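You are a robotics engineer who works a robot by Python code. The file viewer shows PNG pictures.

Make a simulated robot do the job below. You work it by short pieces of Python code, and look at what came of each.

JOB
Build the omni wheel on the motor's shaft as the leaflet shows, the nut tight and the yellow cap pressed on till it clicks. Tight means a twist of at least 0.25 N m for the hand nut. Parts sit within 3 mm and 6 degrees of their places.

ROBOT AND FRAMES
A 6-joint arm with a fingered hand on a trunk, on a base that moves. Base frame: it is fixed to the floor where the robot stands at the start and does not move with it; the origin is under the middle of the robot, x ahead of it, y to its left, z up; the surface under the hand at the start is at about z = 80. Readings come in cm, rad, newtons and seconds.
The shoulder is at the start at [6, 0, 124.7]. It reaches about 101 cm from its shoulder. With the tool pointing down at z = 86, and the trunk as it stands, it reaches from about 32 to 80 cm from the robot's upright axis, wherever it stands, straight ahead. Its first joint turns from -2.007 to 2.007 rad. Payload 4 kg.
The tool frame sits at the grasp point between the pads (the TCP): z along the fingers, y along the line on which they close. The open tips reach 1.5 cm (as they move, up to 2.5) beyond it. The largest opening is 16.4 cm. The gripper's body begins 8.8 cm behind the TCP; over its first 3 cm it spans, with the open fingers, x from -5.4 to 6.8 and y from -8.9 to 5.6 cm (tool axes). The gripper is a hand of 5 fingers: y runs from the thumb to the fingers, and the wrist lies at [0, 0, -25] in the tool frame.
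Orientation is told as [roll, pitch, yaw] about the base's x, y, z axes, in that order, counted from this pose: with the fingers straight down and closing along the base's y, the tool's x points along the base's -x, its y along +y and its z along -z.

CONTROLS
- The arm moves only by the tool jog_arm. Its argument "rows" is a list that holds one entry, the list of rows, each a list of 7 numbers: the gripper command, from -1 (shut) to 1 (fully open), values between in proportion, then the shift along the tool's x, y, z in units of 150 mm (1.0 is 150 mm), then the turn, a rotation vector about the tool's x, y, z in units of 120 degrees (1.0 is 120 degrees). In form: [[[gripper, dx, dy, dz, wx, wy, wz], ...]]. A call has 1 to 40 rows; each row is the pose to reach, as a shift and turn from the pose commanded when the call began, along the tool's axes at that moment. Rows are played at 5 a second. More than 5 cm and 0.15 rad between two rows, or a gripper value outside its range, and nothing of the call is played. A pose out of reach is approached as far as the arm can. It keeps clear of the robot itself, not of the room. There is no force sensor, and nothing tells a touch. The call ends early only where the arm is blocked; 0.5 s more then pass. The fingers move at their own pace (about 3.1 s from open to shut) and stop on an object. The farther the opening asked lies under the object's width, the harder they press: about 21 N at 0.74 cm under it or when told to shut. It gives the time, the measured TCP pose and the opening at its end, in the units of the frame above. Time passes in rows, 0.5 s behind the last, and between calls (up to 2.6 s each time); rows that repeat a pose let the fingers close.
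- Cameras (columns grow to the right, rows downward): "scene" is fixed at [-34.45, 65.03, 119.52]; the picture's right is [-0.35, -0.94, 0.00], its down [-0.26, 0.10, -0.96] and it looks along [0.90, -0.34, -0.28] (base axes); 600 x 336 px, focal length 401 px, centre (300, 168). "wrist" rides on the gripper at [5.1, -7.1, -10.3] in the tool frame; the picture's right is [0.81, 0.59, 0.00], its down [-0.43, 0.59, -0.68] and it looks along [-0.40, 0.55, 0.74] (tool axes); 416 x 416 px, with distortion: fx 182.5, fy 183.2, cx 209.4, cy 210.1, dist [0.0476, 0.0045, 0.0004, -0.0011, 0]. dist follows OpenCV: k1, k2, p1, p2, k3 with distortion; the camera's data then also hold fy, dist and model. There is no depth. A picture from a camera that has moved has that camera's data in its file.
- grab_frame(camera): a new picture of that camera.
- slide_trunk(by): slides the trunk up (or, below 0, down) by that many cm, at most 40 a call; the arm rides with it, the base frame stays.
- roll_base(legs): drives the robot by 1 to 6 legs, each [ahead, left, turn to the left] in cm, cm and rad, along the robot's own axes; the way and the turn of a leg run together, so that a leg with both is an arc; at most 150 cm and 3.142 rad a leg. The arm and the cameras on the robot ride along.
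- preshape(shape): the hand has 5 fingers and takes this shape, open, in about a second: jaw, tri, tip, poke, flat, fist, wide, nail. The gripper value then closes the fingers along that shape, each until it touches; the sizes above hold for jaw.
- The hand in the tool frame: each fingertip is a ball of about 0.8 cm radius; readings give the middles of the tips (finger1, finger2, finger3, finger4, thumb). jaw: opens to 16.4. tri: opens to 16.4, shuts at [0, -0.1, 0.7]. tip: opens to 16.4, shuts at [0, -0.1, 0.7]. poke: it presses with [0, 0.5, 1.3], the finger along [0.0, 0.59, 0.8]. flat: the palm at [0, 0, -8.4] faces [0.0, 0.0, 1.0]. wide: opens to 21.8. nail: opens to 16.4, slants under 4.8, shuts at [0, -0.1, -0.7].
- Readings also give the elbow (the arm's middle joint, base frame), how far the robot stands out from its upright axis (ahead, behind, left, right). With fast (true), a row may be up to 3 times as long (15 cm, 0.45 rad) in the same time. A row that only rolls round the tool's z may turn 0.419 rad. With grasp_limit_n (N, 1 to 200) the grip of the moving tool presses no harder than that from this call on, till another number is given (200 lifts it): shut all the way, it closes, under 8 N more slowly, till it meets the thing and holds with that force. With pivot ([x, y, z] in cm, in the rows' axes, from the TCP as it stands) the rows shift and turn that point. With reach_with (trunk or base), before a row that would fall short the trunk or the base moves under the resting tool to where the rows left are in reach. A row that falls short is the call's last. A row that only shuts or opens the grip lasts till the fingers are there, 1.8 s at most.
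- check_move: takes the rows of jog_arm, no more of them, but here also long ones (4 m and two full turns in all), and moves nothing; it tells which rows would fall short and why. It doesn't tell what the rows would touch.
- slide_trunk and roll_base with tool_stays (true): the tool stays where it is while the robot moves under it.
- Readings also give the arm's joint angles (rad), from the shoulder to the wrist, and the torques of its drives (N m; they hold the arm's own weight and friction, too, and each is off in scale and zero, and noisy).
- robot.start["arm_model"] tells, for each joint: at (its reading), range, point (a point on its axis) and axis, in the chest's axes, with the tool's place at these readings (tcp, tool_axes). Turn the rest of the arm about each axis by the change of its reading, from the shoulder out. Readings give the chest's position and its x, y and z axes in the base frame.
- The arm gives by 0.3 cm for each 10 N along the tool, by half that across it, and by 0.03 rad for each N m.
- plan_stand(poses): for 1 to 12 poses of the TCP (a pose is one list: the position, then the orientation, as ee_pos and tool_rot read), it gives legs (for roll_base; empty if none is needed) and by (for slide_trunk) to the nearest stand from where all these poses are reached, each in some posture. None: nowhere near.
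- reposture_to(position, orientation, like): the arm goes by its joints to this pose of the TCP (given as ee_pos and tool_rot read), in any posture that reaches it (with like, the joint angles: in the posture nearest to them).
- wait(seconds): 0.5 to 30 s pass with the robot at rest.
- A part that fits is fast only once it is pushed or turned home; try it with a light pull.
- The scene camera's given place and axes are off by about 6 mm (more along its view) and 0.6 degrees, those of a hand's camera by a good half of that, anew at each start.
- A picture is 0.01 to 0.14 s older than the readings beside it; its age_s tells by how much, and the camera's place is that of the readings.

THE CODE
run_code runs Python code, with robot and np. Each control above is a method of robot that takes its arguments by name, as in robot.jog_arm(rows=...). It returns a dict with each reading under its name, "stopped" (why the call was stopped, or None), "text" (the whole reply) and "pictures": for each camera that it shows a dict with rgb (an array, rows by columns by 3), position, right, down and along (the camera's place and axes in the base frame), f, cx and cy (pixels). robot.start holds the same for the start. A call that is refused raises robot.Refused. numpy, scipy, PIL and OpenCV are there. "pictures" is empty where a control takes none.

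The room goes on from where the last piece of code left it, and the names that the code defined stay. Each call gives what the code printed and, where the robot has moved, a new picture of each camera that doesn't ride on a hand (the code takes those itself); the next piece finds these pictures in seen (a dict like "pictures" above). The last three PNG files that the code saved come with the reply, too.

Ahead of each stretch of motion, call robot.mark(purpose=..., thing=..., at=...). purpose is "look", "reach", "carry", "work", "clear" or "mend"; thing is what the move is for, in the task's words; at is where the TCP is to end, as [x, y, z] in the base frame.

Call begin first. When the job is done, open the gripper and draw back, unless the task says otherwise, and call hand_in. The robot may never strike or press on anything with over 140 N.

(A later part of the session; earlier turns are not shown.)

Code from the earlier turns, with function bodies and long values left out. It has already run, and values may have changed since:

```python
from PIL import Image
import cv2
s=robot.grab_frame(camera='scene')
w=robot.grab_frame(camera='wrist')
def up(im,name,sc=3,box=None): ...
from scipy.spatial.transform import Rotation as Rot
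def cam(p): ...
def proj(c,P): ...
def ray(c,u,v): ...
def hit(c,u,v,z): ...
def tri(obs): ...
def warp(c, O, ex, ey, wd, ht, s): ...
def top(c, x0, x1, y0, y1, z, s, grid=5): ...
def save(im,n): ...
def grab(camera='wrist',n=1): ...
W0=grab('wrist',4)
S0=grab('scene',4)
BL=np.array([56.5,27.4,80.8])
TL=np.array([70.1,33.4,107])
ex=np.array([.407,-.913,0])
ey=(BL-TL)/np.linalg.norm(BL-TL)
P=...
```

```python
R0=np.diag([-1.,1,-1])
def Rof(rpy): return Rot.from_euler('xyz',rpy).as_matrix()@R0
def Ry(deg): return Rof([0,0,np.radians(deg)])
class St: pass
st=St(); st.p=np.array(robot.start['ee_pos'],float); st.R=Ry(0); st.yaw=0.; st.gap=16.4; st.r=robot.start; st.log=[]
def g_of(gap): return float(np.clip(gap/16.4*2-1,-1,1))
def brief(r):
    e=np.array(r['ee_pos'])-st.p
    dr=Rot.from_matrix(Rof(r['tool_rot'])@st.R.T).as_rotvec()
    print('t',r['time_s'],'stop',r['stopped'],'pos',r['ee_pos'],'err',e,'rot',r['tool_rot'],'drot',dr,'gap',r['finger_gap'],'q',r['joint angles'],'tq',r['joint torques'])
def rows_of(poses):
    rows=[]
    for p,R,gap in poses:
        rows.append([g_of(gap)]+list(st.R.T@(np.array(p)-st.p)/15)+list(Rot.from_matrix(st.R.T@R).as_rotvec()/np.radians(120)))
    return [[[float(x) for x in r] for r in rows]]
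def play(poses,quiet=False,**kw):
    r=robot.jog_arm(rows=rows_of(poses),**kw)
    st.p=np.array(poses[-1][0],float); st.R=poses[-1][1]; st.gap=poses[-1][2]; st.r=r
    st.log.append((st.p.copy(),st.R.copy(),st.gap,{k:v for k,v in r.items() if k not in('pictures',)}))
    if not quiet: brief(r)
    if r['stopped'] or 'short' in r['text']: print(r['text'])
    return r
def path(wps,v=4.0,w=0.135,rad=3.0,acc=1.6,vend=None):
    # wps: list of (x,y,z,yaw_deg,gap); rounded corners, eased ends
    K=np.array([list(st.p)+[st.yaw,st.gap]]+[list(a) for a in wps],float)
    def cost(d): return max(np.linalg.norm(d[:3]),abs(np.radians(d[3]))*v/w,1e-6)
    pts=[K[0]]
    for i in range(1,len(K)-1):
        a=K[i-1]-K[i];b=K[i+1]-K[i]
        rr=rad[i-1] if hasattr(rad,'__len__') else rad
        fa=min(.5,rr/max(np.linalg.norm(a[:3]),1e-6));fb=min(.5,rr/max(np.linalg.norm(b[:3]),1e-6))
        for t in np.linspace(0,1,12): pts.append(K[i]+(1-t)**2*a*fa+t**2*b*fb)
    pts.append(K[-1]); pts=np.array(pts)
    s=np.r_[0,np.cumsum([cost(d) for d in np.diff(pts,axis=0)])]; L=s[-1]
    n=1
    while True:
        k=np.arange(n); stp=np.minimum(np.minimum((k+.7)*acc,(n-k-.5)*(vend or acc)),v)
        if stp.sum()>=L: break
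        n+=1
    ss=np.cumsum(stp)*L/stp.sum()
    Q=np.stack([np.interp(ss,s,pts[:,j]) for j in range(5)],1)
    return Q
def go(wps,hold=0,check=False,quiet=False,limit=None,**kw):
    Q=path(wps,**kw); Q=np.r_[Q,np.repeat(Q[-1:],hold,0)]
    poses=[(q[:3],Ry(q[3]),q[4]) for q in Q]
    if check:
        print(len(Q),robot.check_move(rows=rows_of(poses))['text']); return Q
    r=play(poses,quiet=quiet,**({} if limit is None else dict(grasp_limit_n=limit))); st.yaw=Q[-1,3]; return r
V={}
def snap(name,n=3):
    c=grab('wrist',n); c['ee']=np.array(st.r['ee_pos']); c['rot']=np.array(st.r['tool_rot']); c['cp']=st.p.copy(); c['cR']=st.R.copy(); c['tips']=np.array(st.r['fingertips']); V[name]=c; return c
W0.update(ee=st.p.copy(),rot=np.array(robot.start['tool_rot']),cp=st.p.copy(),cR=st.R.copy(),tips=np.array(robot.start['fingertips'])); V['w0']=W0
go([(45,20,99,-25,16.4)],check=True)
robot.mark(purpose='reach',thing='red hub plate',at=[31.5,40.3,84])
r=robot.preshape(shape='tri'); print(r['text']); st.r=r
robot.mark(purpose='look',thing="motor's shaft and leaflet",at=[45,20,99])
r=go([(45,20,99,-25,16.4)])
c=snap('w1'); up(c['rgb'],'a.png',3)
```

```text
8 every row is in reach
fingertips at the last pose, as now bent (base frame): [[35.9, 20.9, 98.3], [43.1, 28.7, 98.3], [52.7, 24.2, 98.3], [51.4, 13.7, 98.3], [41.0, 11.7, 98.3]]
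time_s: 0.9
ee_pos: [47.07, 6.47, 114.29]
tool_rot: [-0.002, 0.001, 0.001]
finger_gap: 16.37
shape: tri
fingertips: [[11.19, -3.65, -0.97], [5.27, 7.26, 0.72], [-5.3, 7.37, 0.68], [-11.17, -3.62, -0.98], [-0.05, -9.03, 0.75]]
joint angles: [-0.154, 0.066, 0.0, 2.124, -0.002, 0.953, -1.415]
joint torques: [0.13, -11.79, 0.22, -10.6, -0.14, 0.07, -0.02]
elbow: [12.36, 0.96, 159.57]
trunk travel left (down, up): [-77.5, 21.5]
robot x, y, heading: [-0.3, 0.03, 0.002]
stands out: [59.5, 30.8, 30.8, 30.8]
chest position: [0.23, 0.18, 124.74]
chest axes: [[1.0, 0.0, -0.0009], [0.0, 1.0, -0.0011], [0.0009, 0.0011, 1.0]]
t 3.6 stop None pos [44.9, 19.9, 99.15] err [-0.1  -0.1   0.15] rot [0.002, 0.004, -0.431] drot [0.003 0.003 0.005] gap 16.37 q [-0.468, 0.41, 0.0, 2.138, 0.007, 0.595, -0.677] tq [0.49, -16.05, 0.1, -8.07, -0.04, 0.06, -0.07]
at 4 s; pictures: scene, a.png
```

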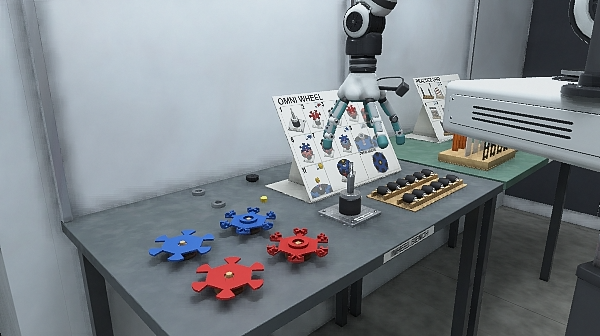

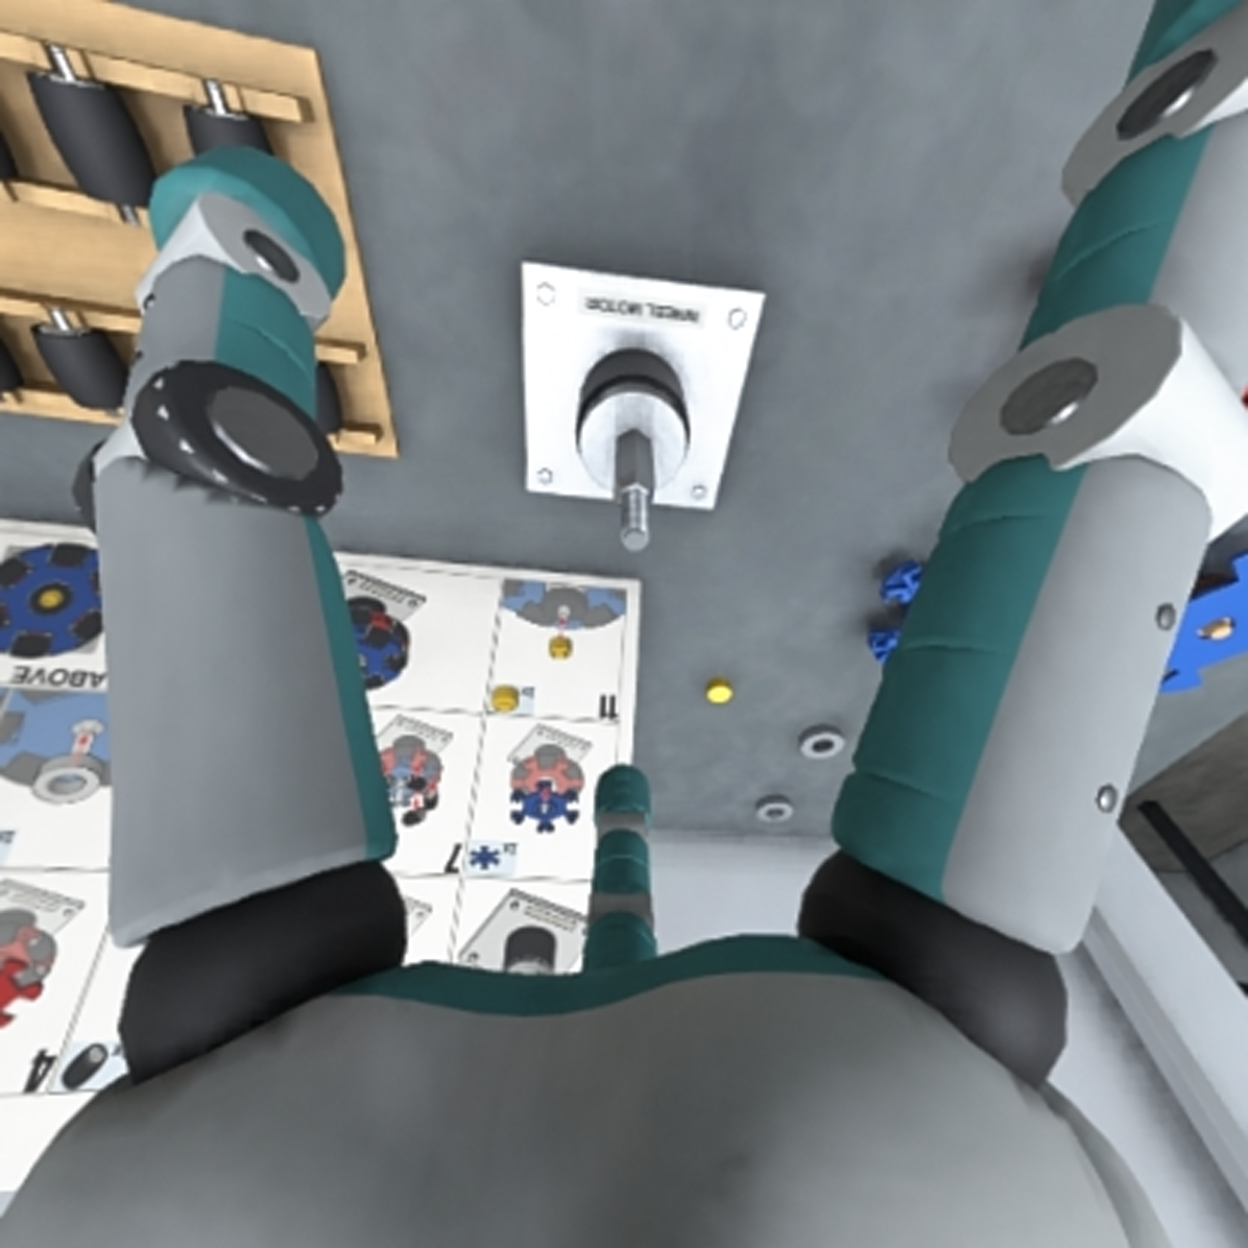

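```python
c=snap('w1',6)
def crop(c,box,sc,name=None,pts=None,ticks=5,gamma=1.0,lines=None):
    im=c['rgb'][box[1]:box[3],box[0]:box[2]]
    if gamma!=1: im=(255*(im/255.)**gamma).astype(np.uint8)
    im=cv2.resize(np.ascontiguousarray(im),None,fx=sc,fy=sc,interpolation=cv2.INTER_CUBIC)
    f=lambda u,v:(int(round(((u-box[0]+.5)*sc-.5)*16)),int(round(((v-box[1]+.5)*sc-.5)*16)))
    if ticks:
        for u in range(int(np.ceil(box[0]/ticks))*ticks,box[2],ticks):
            x=int((u-box[0]+.5)*sc); cv2.line(im,(x,0),(x,8),(0,255,0),1); cv2.putText(im,str(u),(x-12,20),0,.4,(0,255,0),1)
        for v in range(int(np.ceil(box[1]/ticks))*ticks,box[3],ticks):
            y=int((v-box[1]+.5)*sc); cv2.line(im,(0,y),(8,y),(0,255,0),1); cv2.putText(im,str(v),(10,y+4),0,.4,(0,255,0),1)
    if pts is not None:
        for u,v in np.reshape(pts,(-1,2)):
            if abs(u)<2000 and abs(v)<2000: cv2.circle(im,f(u,v),24,(0,255,0),-1,cv2.LINE_AA,4)
    if lines is not None:
        for L in lines:
            cv2.polylines(im,[np.array([f(u,v) for u,v in L if abs(u)<2000 and abs(v)<2000],np.int32)],False,(0,255,0),1,cv2.LINE_AA,4)
    if name: save(im,name)
    return im
crop(c,(165,80,265,190),10,'a.png')
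crop(c,(195,130,230,190),18,'b.png')
crop(S0,(315,155,385,230),14,'c.png')
print(c['pos'],c['R'])
```

```text
[ 37.27  15.52 109.4 ] [[-0.488  0.873  0.001]
 [ 0.644  0.359  0.676]
 [ 0.589  0.331 -0.737]]
at 4 s; pictures: a.png, b.png, c.png
```

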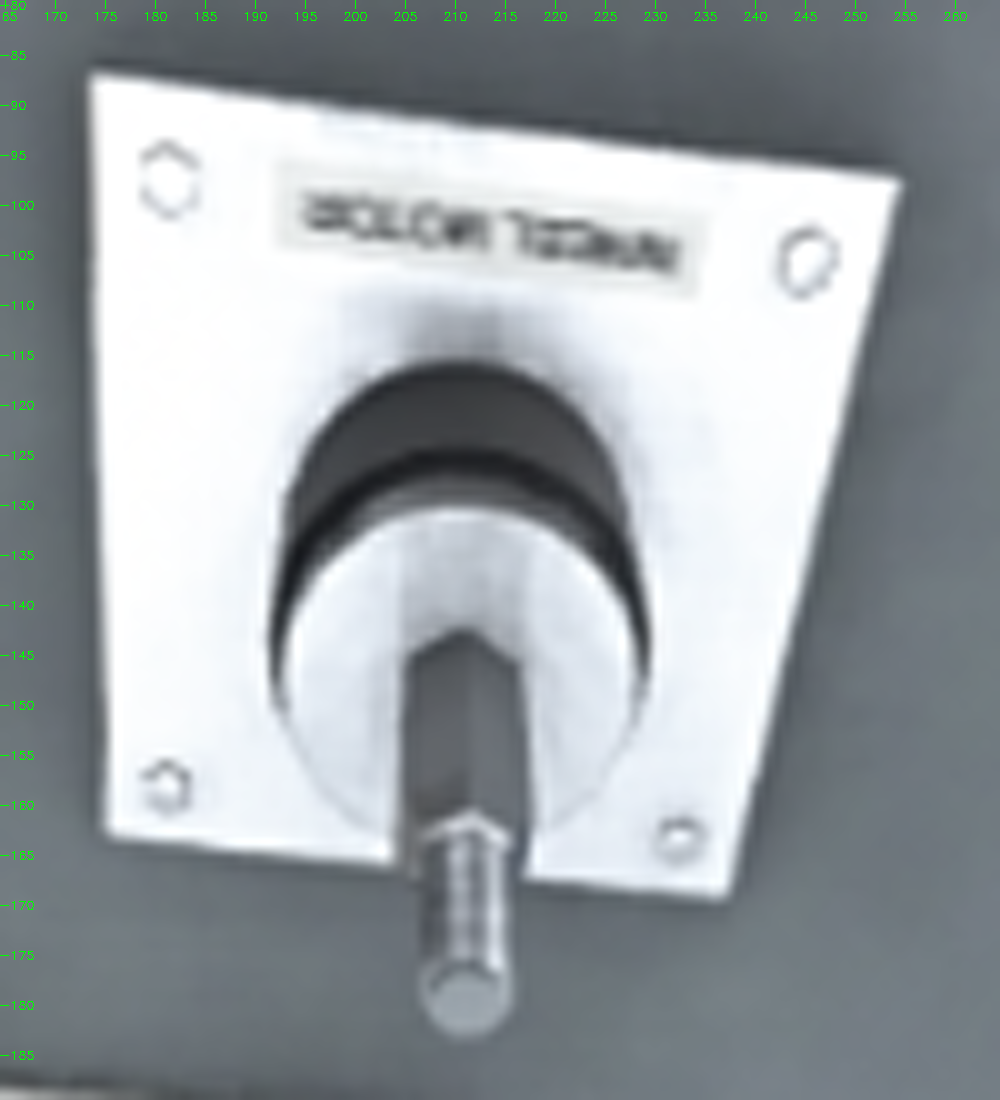

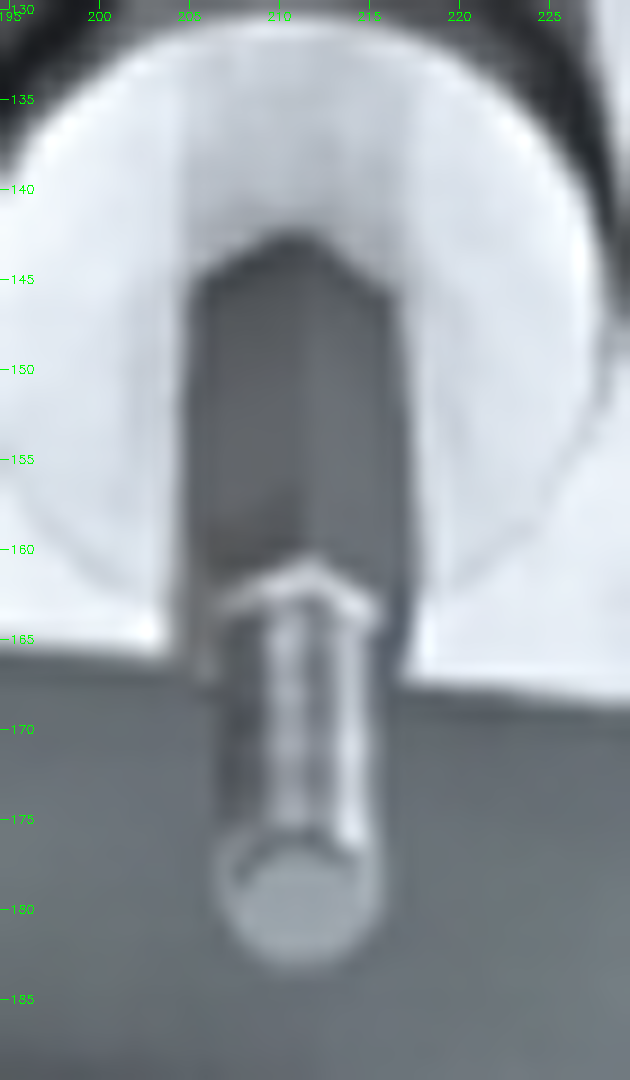

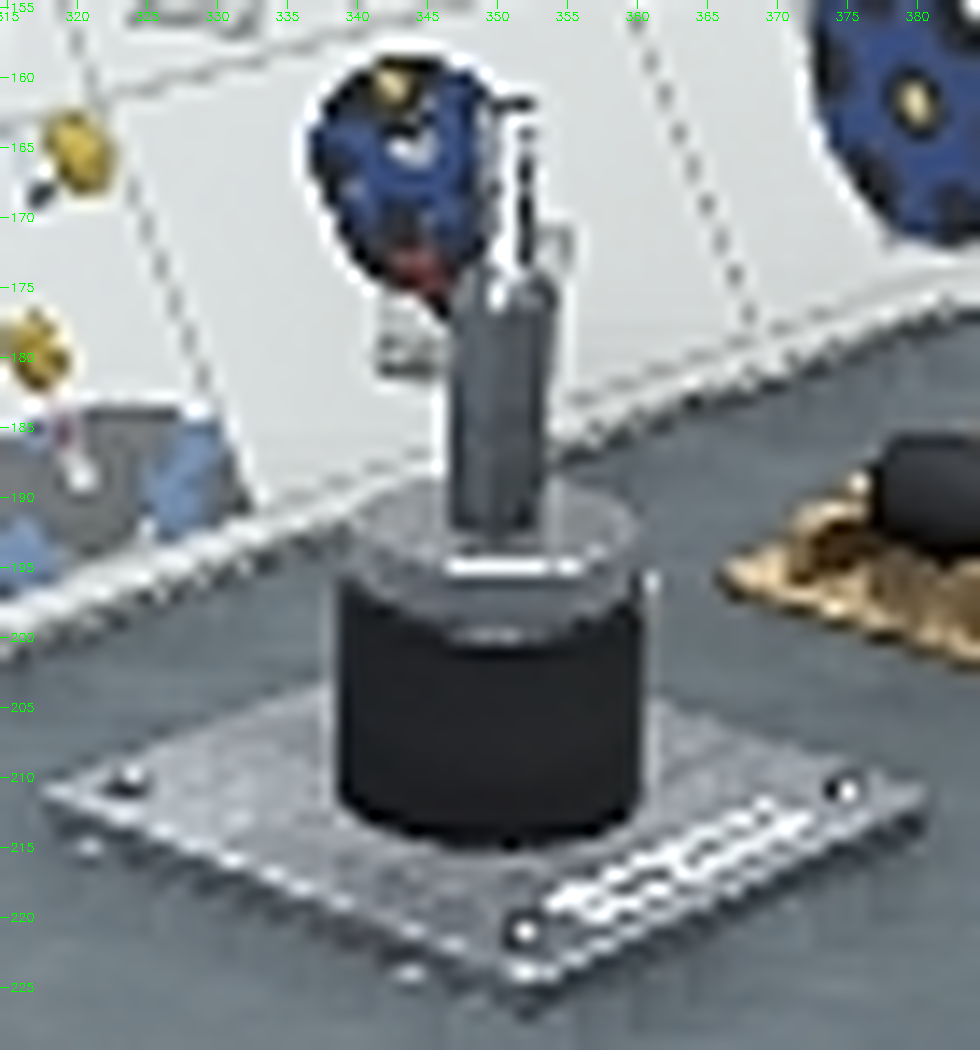

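```python
robot.mark(purpose='reach',thing='red hub plate',at=[32,41.5,84])
r=go([(38,32,98,-25,16.4),(32,41.5,90,-25,16.4)],rad=6)
c=snap('w2',4); up(c['rgb'],'a.png',3)
crop(c,(120,70,300,240),6,'b.png',ticks=10)
```

```text
t 6.0 stop None pos [31.86, 41.51, 89.97] err [-0.14  0.01 -0.03] rot [0.0, 0.004, -0.431] drot [0.002 0.004 0.005] gap 16.37 q [-1.009, 0.71, 0.0, 1.937, 0.007, 0.494, -0.136] tq [0.41, -19.78, 0.25, -7.32, -0.03, 0.04, -0.04]
at 6 s; pictures: scene, a.png, b.png
```

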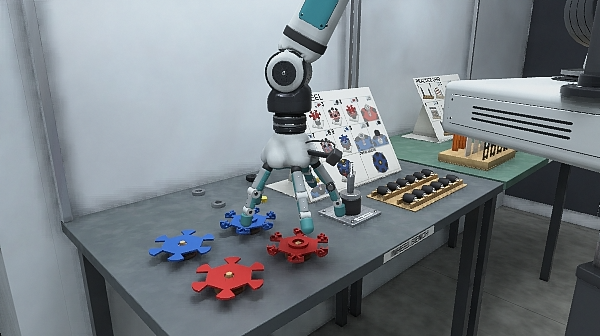

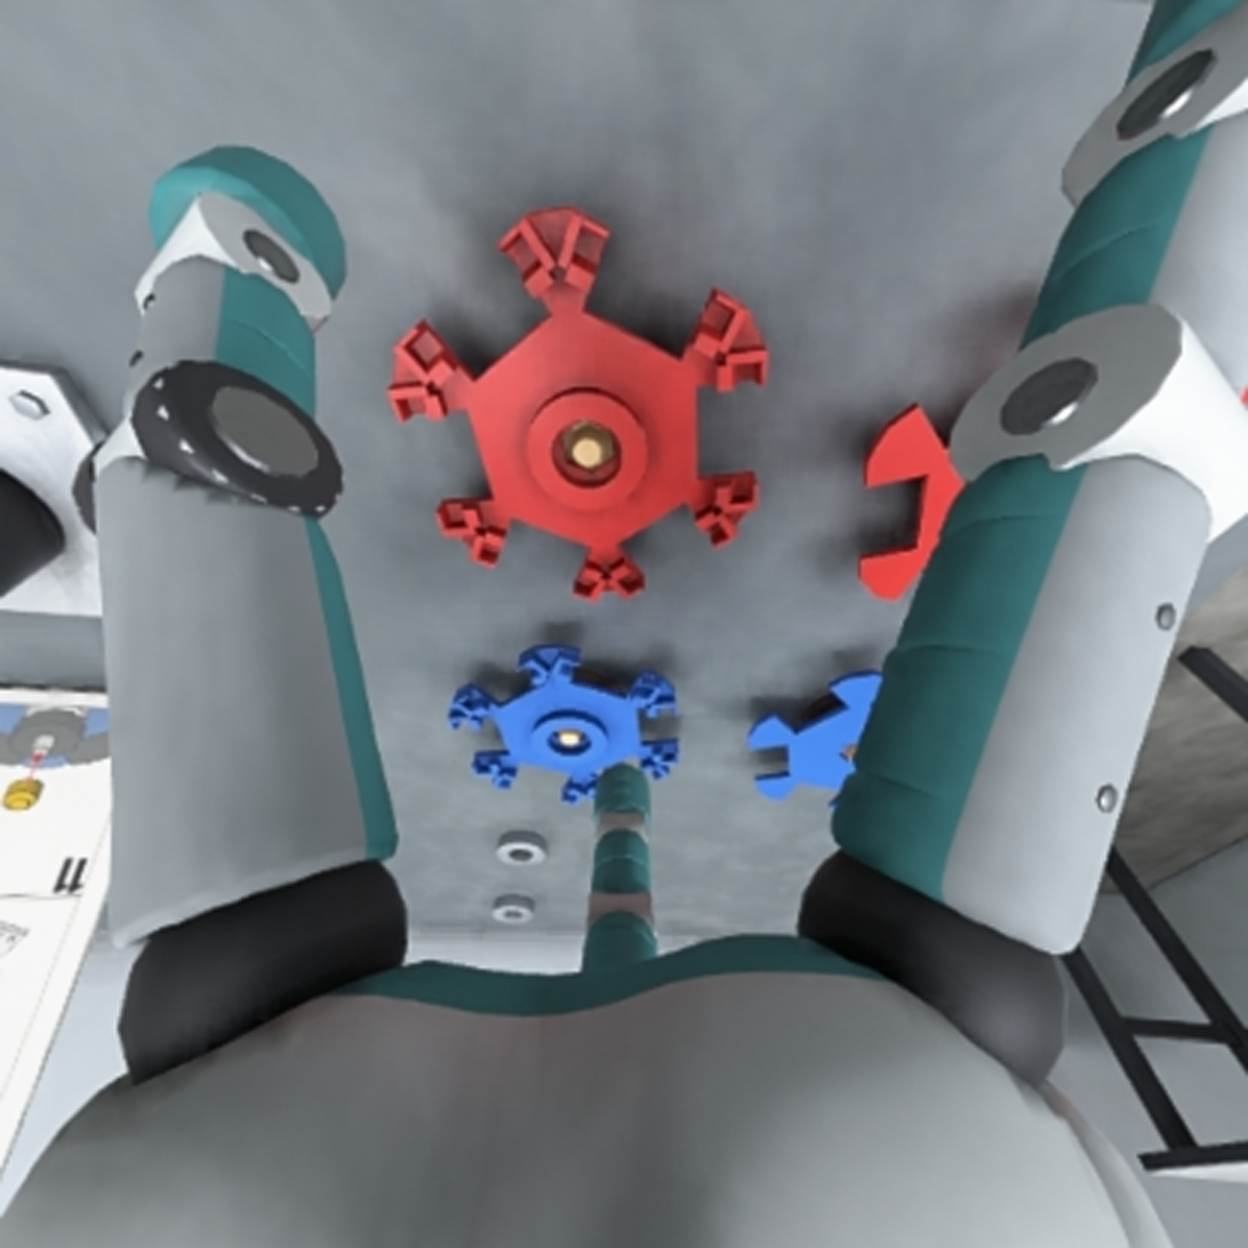

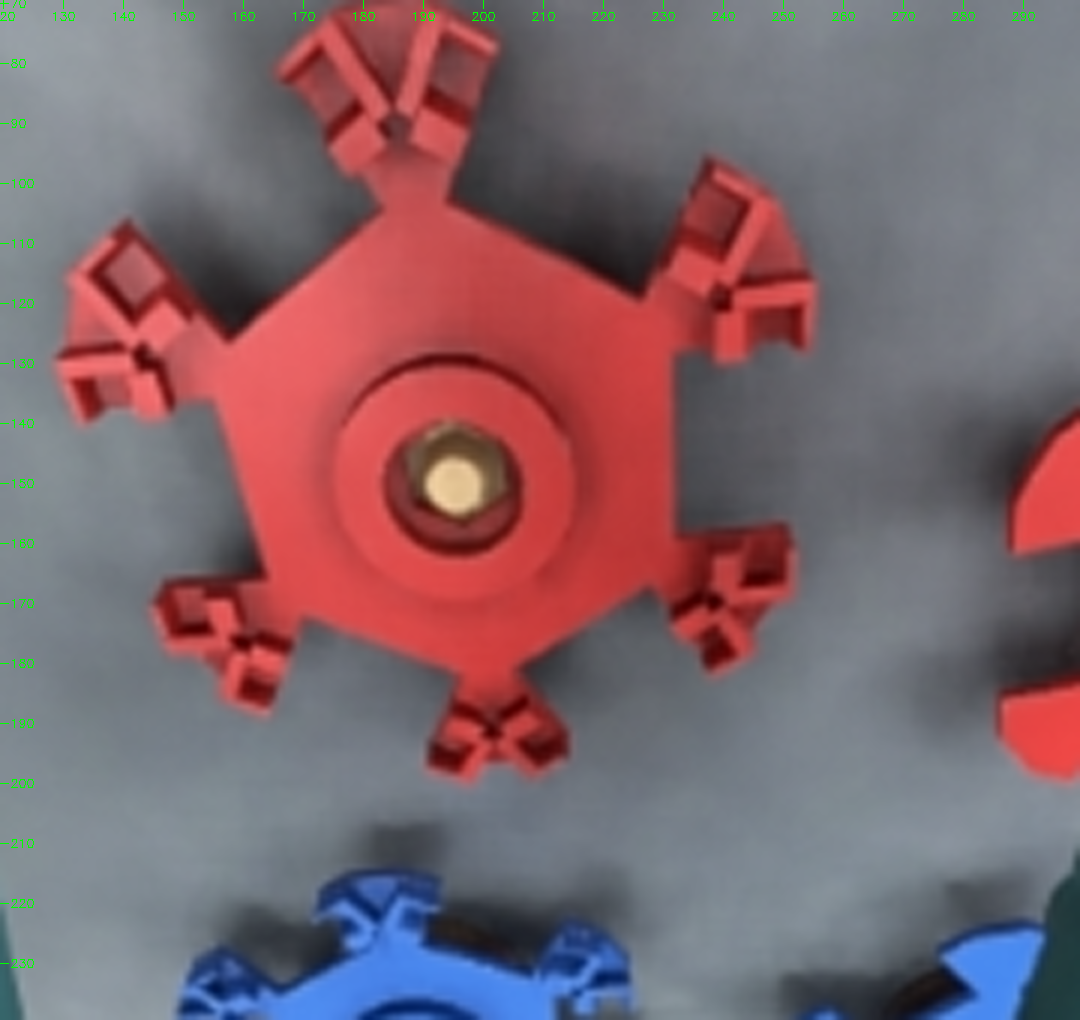

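```python
V['s0']=S0
def tiles(items,name,hw=12,sc=12,ncol=5,gamma=1.0,mark=False):
    T=[]
    for it in items:
        vn,u,v=it[:3]; c=V[vn]
        u0=int(np.clip(round(u)-hw,0,c['rgb'].shape[1]-2*hw)); v0=int(np.clip(round(v)-hw,0,c['rgb'].shape[0]-2*hw))
        im=crop(c,(u0,v0,u0+2*hw,v0+2*hw),sc,gamma=gamma,pts=[(u,v)] if mark else None)
        cv2.putText(im,vn+' '+(it[3] if len(it)>3 else ''),(40,im.shape[0]-6),0,.5,(255,255,0),1); T.append(im)
    while len(T)%ncol: T.append(np.zeros_like(T[0]))
    save(np.vstack([np.hstack(T[i:i+ncol]) for i in range(0,len(T),ncol)]),name)
crop(V['w0'],(205,110,290,260),9,'a.png')
crop(V['w1'],(195,180,295,285),10,'b.png')
crop(V['w2'],(140,205,240,320),10,'c.png')
```

```text
at 6 s; pictures: a.png, b.png, c.png
```

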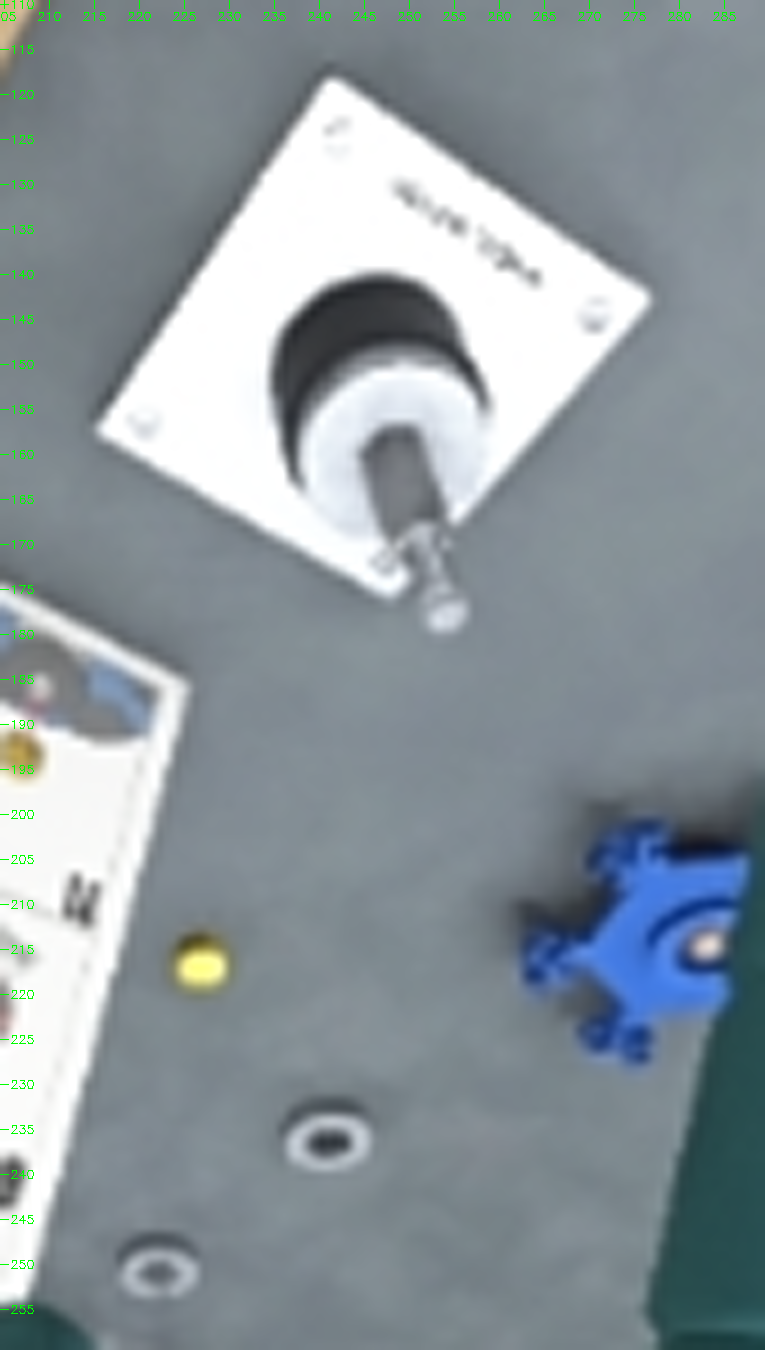

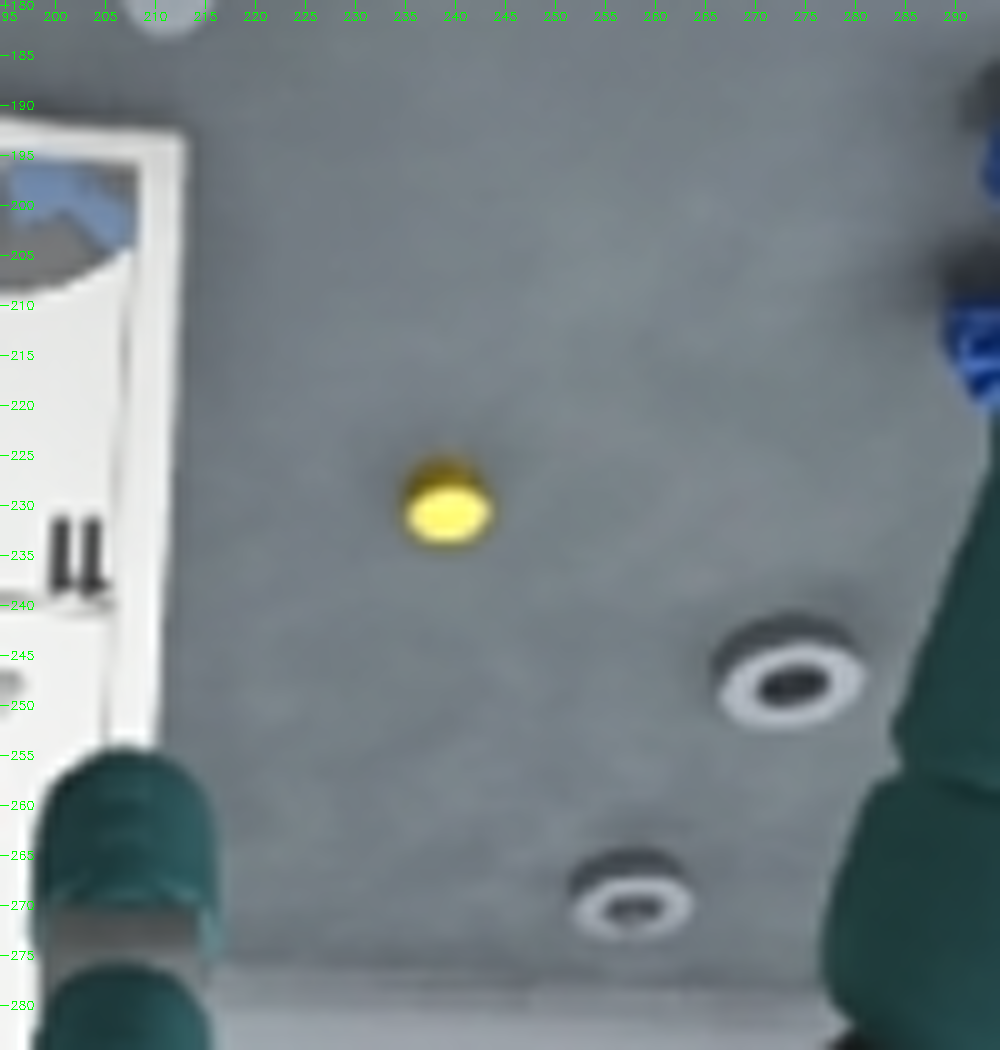

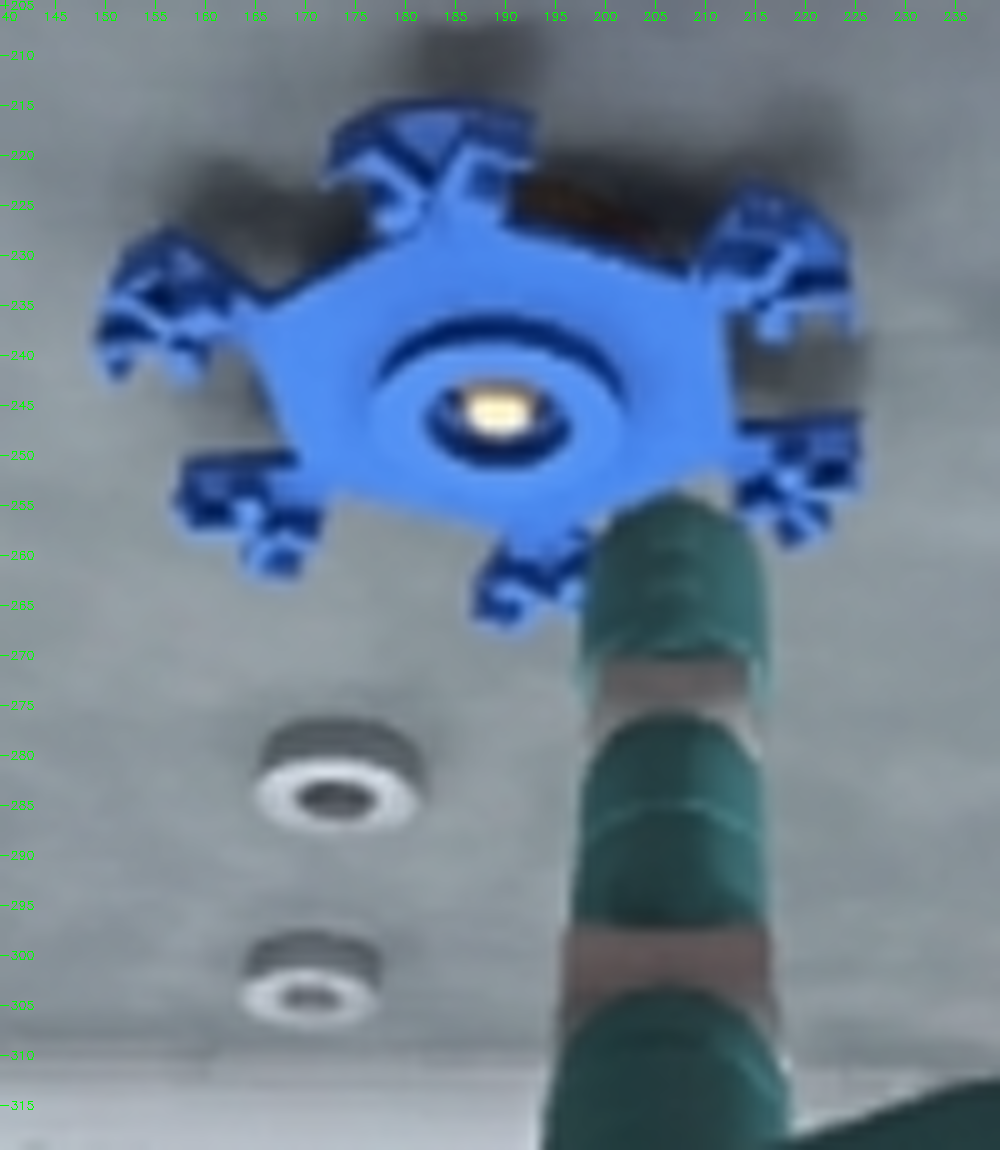

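```python
V['s2']=grab('scene',3)
crop(V['s0'],(140,165,335,305),7,'a.png',ticks=10)
crop(V['w0'],(30,0,240,150),6,'b.png',ticks=10)
crop(V['s0'],(355,155,480,220),11,'c.png')
```

```text
at 6 s; pictures: a.png, b.png, c.png
```

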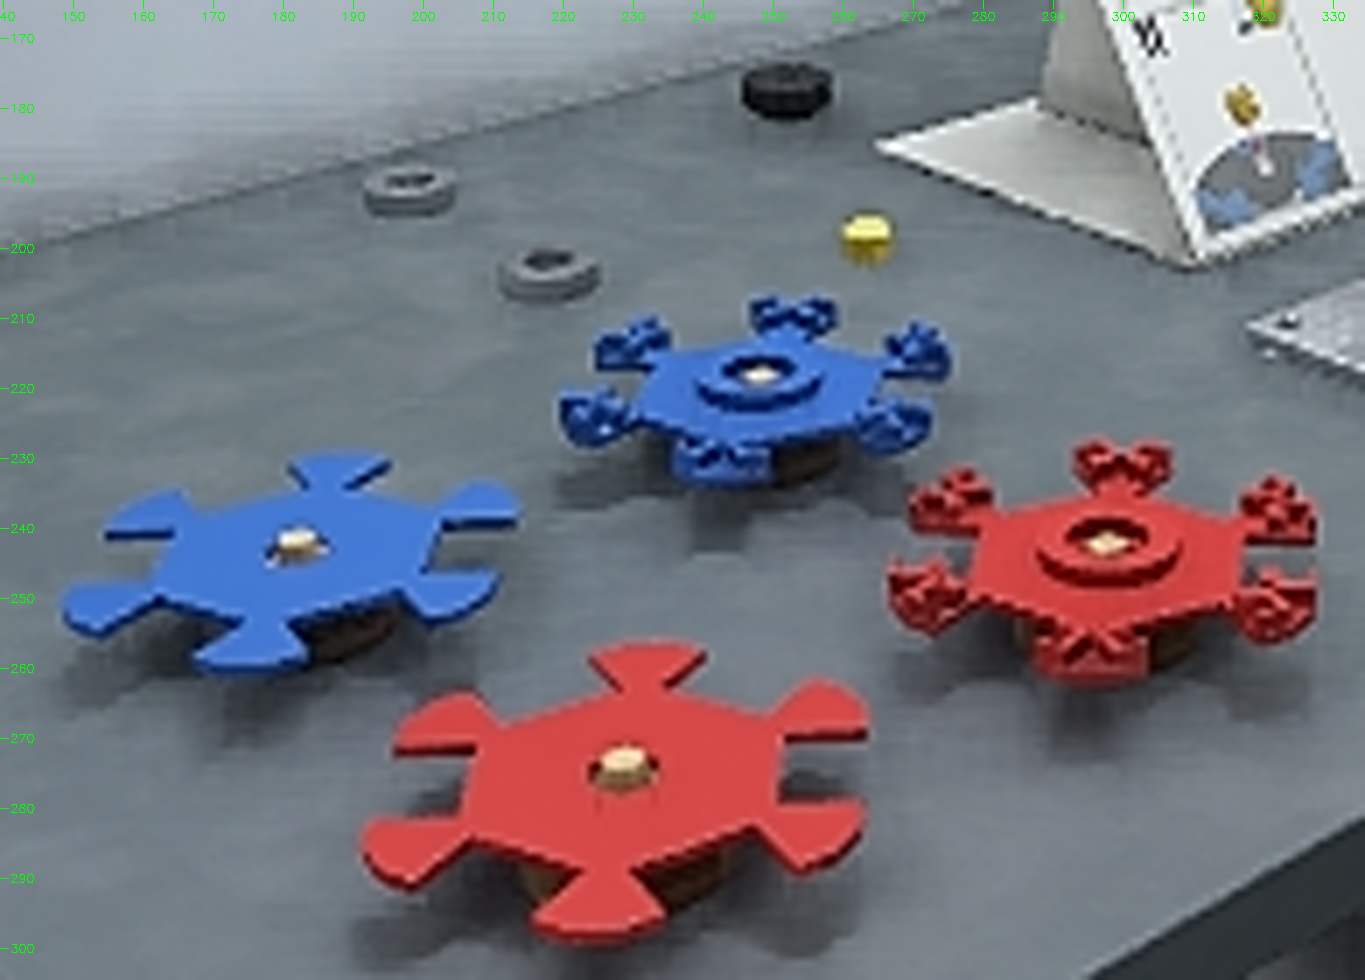

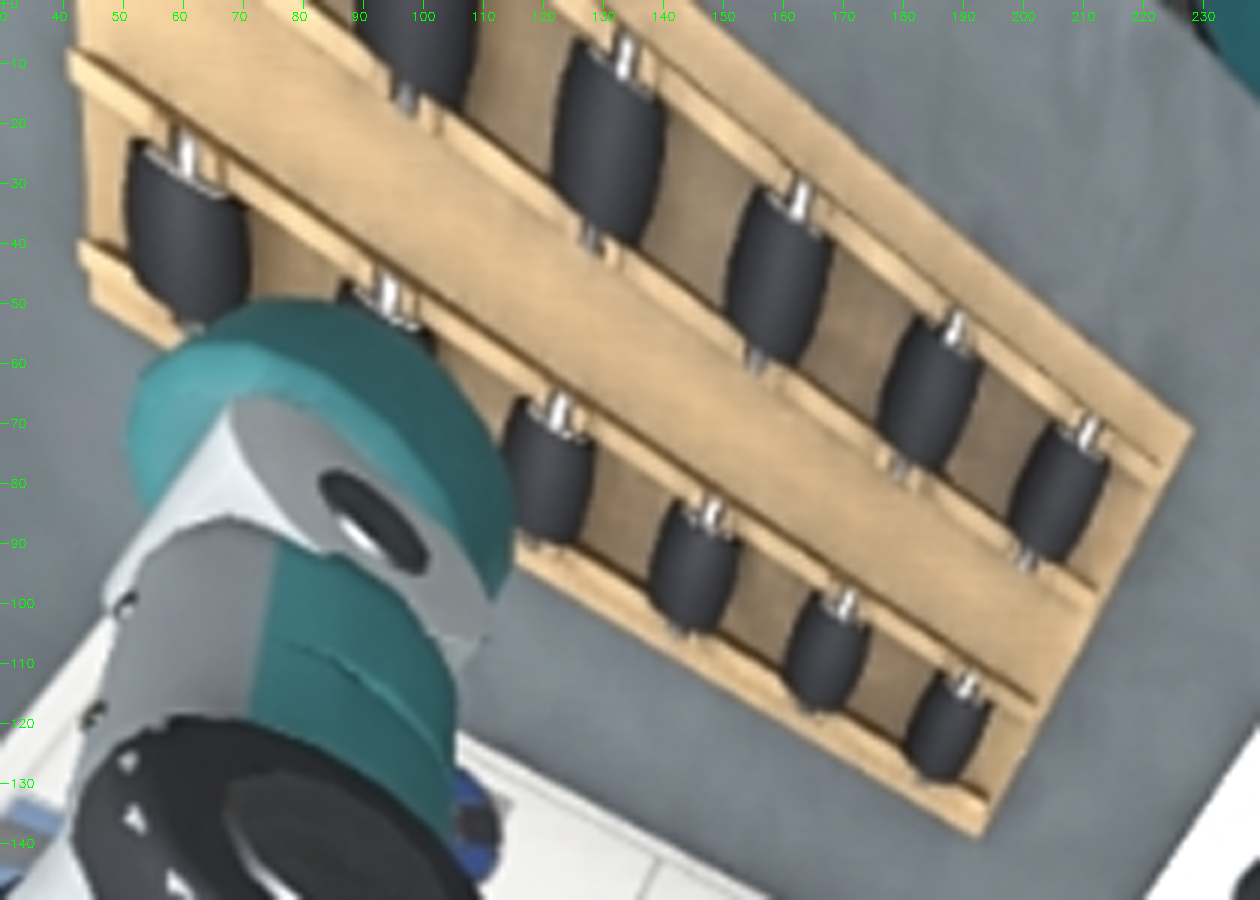

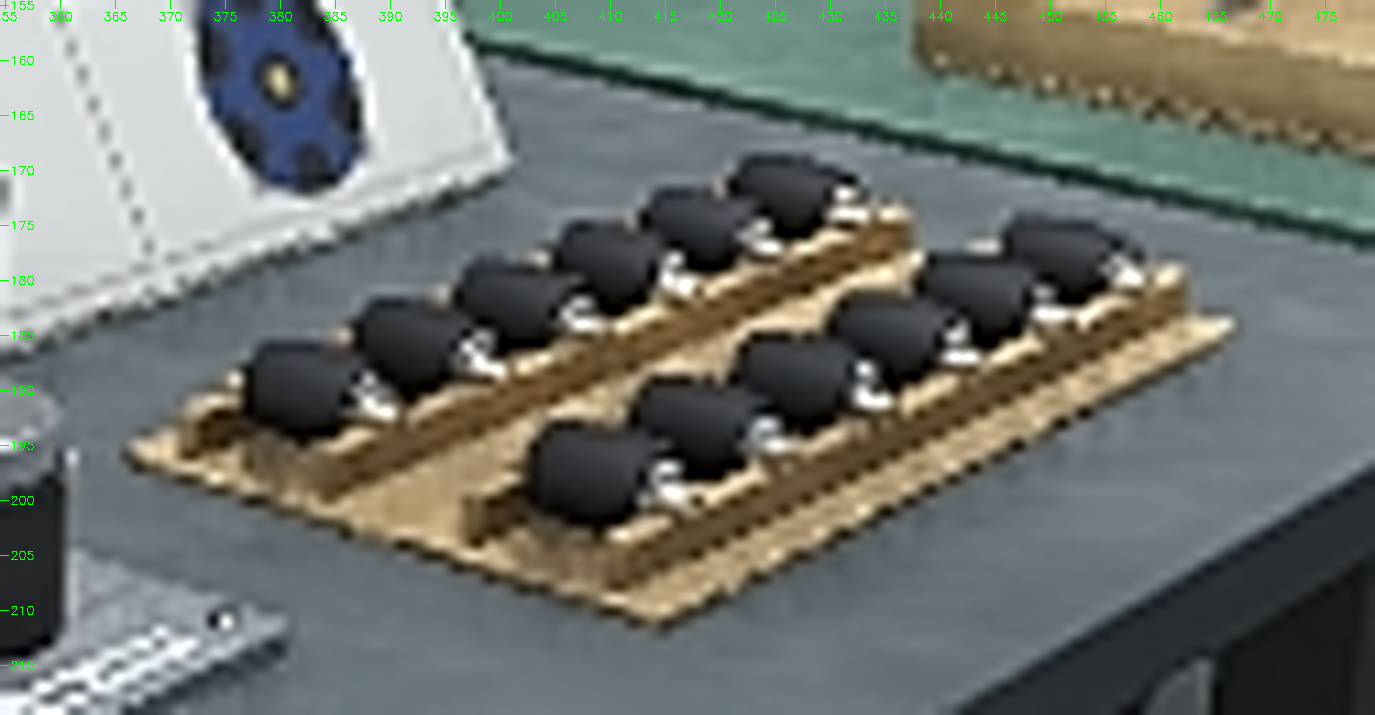

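```python
from scipy.optimize import least_squares
OBS={}
def ob(vn,**kw):
    for k,v in kw.items(): OBS[(vn,k)]=v
ob('w0',A=(241.3,117.5),B=(277.3,142.6),C=(214.8,157.4),D=(248.1,176.3),BL=(225.7,185.5),cap=(226.9,217.1),r1=(240.9,236.4),r2=(222.2,250.8),bpeg=(282.9,214.6),top=(253.9,177.8),T1=(228.7,71.2),T2=(192.8,139.3))
ob('w1',A=(173.4,86.5),B=(255,97.3),C=(175,162.9),D=(237.4,169.4),top=(211.05,179.7),BL=(213.1,192.8),cap=(239.3,230.9),r1=(273.7,248),r2=(257.8,270.3),T1=(104.8,15.2),T2=(132.2,151.8),bcpeg=(405.2,209.5))
ob('w2',bpeg=(189.3,245.8),r1=(173.1,284.3),r2=(170.5,304.3),rpeg=(195.3,150.3))
ob('s0',r1=(217.8,201.9),r2=(197.9,190.4),cap=(263.4,197.1),bpeg=(248.1,217.9),rpeg=(297.4,241.8),bcpeg=(181.8,241.4),BL=(310.4,202.5),D=(317.2,210.9),B=(352.1,224.5),A=(380.9,211.1),top=(350.9,161.9),T1=(414.5,211),T2=(365.6,195.4))
# nominal mount from the data
for n in ('w0','w1','w2'):
    c=V[n];Rt=Rof(c['rot']); print(Rt.T@(c['pos']-c['ee']),(c['R']@Rt).ravel())
MP=np.mean([Rof(V[n]['rot']).T@(V[n]['pos']-V[n]['ee']) for n in ('w0','w1','w2')],0)
MR=Rot.from_matrix([V[n]['R']@Rof(V[n]['rot']) for n in ('w0','w1','w2')]).mean().as_matrix()
CAL=dict(h=np.zeros(6),s=np.zeros(6),v={})
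def rv(x): return Rot.from_rotvec(x).as_matrix()
def toolpose(n,cal=None):
    cal=cal or CAL; c=V[n]; d=cal['v'].get(n,np.zeros(6))
    Rt=Rot.from_matrix(c['R'].T@MR).as_matrix(); p=c['pos']-Rt@MP
    return p+d[:3],rv(d[3:])@Rt
def toolcam(cal=None):
    cal=cal or CAL; c=dict(V['w0']); c['pos']=MP+cal['h'][:3]; c['R']=MR@rv(cal['h'][3:]).T; return c
def C(n,cal=None):
    cal=cal or CAL; c=dict(V[n])
    if n[0]=='s':
        c['pos']=c['pos']+cal['s'][:3]; c['R']=Rot.from_matrix(c['R']).as_matrix()@rv(cal['s'][3:]).T
    else:
        p,Rt=toolpose(n,cal); t=toolcam(cal); c['pos']=p+Rt@t['pos']; c['R']=t['R']@Rt.T
    return c
def TC(n):
    c=toolcam(); c['rgb']=V[n]['rgb']; return c
def angto(c,P,u,v): 
    d=np.array(P)-c['pos']; return np.linalg.norm(np.cross(d,ray(c,u,v)))
def finger_res(cal):
    t=toolcam(cal); f3=[-5.29,7.28,.7]; th=[0,-9,.7]
    return [(proj(t,f3)[0]-207.0)/.5,(angto(t,f3,207,254.2)-.8)/.1,(angto(t,th,115,83)-.8)/.12]
PT={}
def ba(extra=None,verbose=True):
    names=sorted({k for (_,k) in OBS}); views=sorted({v for (v,_) in OBS if v[0]=='w'})
    for k in names:
        if k not in PT: PT[k]=tri([(C(v),*OBS[(v,kk)][:2]) for (v,kk) in OBS if kk==k])[0]
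    x0=np.r_[CAL['h'],CAL['s'],np.concatenate([CAL['v'].get(v,np.zeros(6)) for v in views]),np.concatenate([PT[k] for k in names])]
    def unpack(x):
        cal=dict(h=x[:6],s=x[6:12],v={v:x[12+6*i:18+6*i] for i,v in enumerate(views)})
        o=12+6*len(views); return cal,{k:x[o+3*i:o+3*i+3] for i,k in enumerate(names)}
    def f(x):
        cal,P=unpack(x); cs={v:C(v,cal) for v in {v for (v,_) in OBS}}
        r=[(proj(cs[v],P[k])-o[:2])/(o[2] if len(o)>2 else .4) for (v,k),o in OBS.items()]
        r+=[cal['h']/np.r_[[.3]*3,[.006]*3],cal['s']/np.r_[[.8]*3,[.011]*3]]+[d/np.r_[[.04]*3,[.0012]*3] for d in cal['v'].values()]
        r+=[finger_res(cal),[(P[k][2]-P['A'][2])/.03 for k in 'BCD'],[(P['r1'][2]-P['r2'][2])/.1,(P['T1'][2]-P['T2'][2])/.05]]
        if extra: r+=[extra(cal,P)]
        return np.concatenate(r)
    s=least_squares(f,x0,loss='soft_l1',f_scale=2,x_scale='jac')
    cal,P=unpack(s.x); CAL.update(h=cal['h'],s=cal['s']); CAL['v'].update(cal['v']); PT.update(P)
    sd=np.sqrt(np.diag(np.linalg.inv(s.jac.T@s.jac)))
    print('cost',s.cost,'n',len(s.fun)-len(s.x),'h',cal['h'][:3],np.degrees(cal['h'][3:]),'sd',sd[:3],np.degrees(sd[3:6]),'s',cal['s'][:3],np.degrees(cal['s'][3:]),'fing',np.array(finger_res(cal)))
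    if verbose:
        for k in names: print(k,P[k],' '.join('%s(%.1f,%.1f)'%(v,*(proj(C(v),P[k])-o[:2])) for (v,kk),o in OBS.items() if kk==k))
ba()
print([np.linalg.norm(PT[a]-PT[b]) for a,b in ('AB','BD','DC','CA')],np.mean([PT[k] for k in 'ABCD'],0))
print([np.degrees(np.arctan2(*(PT[a]-PT[b])[1::-1])) for a,b in ('CA','DB','BA','DC',('T2','T1'))])
```

```text
[  5.157  -7.115 -10.291] [ 0.808  0.589 -0.001 -0.434  0.594 -0.678 -0.399  0.548  0.736]
[  5.143  -7.147 -10.244] [ 0.808  0.589  0.003 -0.432  0.597 -0.676 -0.4    0.545  0.737]
[  4.91   -7.126 -10.35 ] [ 0.808  0.589  0.001 -0.433  0.595 -0.677 -0.4    0.547  0.736]
cost 6.268173353476375 n 48 h [ 0.428 -0.016 -0.131] [-0.267  0.238  0.125] sd [0.129 0.169 0.146] [0.165 0.181 0.191] s [ 0.252 -0.125 -0.921] [ 0.143  0.227 -0.461] fing [ 0.56  -0.161  0.51 ]
A [43.087 14.034 80.788] w0(-0.0,0.2) w1(-0.1,-0.1) s0(-0.1,0.2)
B [38.852 24.12  80.786] w0(-0.2,0.2) w1(0.1,-0.1) s0(0.2,-0.1)
BL [55.725 27.319 80.391] w0(-0.2,-0.3) w1(0.2,0.0) s0(-0.1,-0.2)
C [53.12  18.188 80.786] w0(0.1,-0.1) w1(-0.1,0.1)
D [48.923 28.331 80.788] w0(-0.0,0.1) w1(0.0,-0.0) s0(0.0,0.0)
T1 [41.107  5.662 80.389] w0(0.1,0.1) w1(-0.1,-0.0) s0(-0.1,-0.1)
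T2 [54.897 11.366 80.397] w0(-0.1,-0.0) w1(0.1,0.1) s0(0.1,0.2)
bcpeg [40.217 60.855 82.634] w1(0.0,0.3) s0(0.1,0.2)
bpeg [46.378 46.138 82.824] w0(0.0,-0.1) w2(-0.0,-0.1) s0(-0.1,-0.1)
cap [62.12  38.09  81.044] w0(0.1,-0.1) w1(-0.0,0.1) s0(0.0,0.1)
r1 [63.398 49.907 80.949] w0(0.1,-0.0) w1(-0.2,0.0) w2(0.1,-0.1) s0(-0.0,-0.1)
r2 [74.218 53.486 80.933] w0(-0.0,0.2) w1(0.0,-0.1) w2(0.1,-0.0) s0(0.1,-0.1)
rpeg [31.732 40.031 82.794] w2(-0.0,-0.1) s0(-0.1,-0.0)
top [46.049 21.134 93.22 ] w0(-0.0,-0.0) w1(0.0,-0.0) s0(-0.1,-0.1)
[np.float64(10.939706152704964), np.float64(10.915330335125281), np.float64(10.97731071030393), np.float64(10.859262566723213)] [45.995 21.168 80.787]
[np.float64(22.49107342004855), np.float64(22.689162886895552), np.float64(112.7737763492797), np.float64(112.48050394528038), np.float64(22.471150101582992)]
at 6 s; pictures: none, as the robot has not moved
```

```python
for n in ('w0','w1','w2'):
    p,Rt=toolpose(n,dict(v={})); print(n,p-V[n]['cp'],Rot.from_matrix(Rt@V[n]['cR'].T).as_rotvec(),'ee',V[n]['ee']-V[n]['cp'],CAL['v'][n])
def topc(c,cx,cy,z,half,s,ang=0,grid=1,lines=None,gamma=1):
    a=np.radians(ang); ux=np.array([np.cos(a),np.sin(a),0]); uy=np.array([-np.sin(a),np.cos(a),0])
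    O=np.array([cx,cy,z])+half*ux+half*uy
    im=warp(c,O,-uy,-ux,2*half,2*half,s).copy()
    if gamma!=1: im=(255*(im/255.)**gamma).astype(np.uint8)
    if grid:
        ov=im.copy()
        for g in np.arange(-np.floor(half/grid)*grid,half,grid):
            k=int(round((half+g)*s)); col=(0,255,0) if abs(g)<1e-6 else (255,255,255)
            cv2.line(ov,(0,k),(im.shape[1],k),col,1); cv2.line(ov,(k,0),(k,im.shape[0]),col,1)
        im=cv2.addWeighted(ov,.25,im,.75,0)
    if lines is not None:
        for L in lines:
            L=np.asarray(L,float); D=L-c['pos']; L=c['pos']+D*((z-c['pos'][2])/D[:,2:3])
            q=np.stack([(O-L)@uy,(O-L)@ux],1)*s-.5
            cv2.polylines(im,[np.round(q*16).astype(np.int32)],False,(0,255,0),1,cv2.LINE_AA,4)
    return im
# hub: inner notch corners (top face), matched between wrist and scene
cw=[(381,207),(446,200),(641,302),(676,353),(680,541),(650,585),(521,665),(459,676),(305,615),(268,577),(212,403),(229,343)]
cw=[(120+x/6-.5,70+y/6-.5) for x,y in cw]
Pw=np.array([hit(C('w2'),u,v,82.4) for u,v in cw]); ctr=Pw.mean(0); print(ctr,np.linalg.norm(Pw-ctr,axis=1),np.degrees(np.arctan2(*(Pw-ctr).T[1::-1]))%60)
save(topc(C('w2'),ctr[0],ctr[1],82.4,7.5,70,36),'a.png')
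save(topc(C('s0'),ctr[0],ctr[1],82.4,7.5,50,36),'b.png')
save(topc(C('s0'),25.6,54.6,82.4,7.5,50,36),'c.png')
```

```text
w0 [-0.102  0.033  0.002] [-0.     0.002  0.001] ee [0. 0. 0.] [ 0.012  0.004 -0.003  0.    -0.    -0.   ]
w1 [-0.176 -0.106  0.088] [0.001 0.003 0.006] ee [-0.1  -0.1   0.15] [-0.003  0.     0.018  0.     0.    -0.   ]
w2 [ 0.015 -0.056  0.029] [0.002 0.003 0.005] ee [-0.14  0.01 -0.03] [-0.009 -0.004 -0.013 -0.     0.     0.   ]
[31.718 40.056 82.4  ] [4.037 4.029 3.992 4.053 4.096 4.023 3.953 4.067 4.03  4.028 4.071 4.025] [41.778 28.287 41.336 27.748 41.513 27.583 44.28  26.518 41.256 27.619 42.416 27.907]
at 6 s; pictures: a.png, b.png, c.png
```

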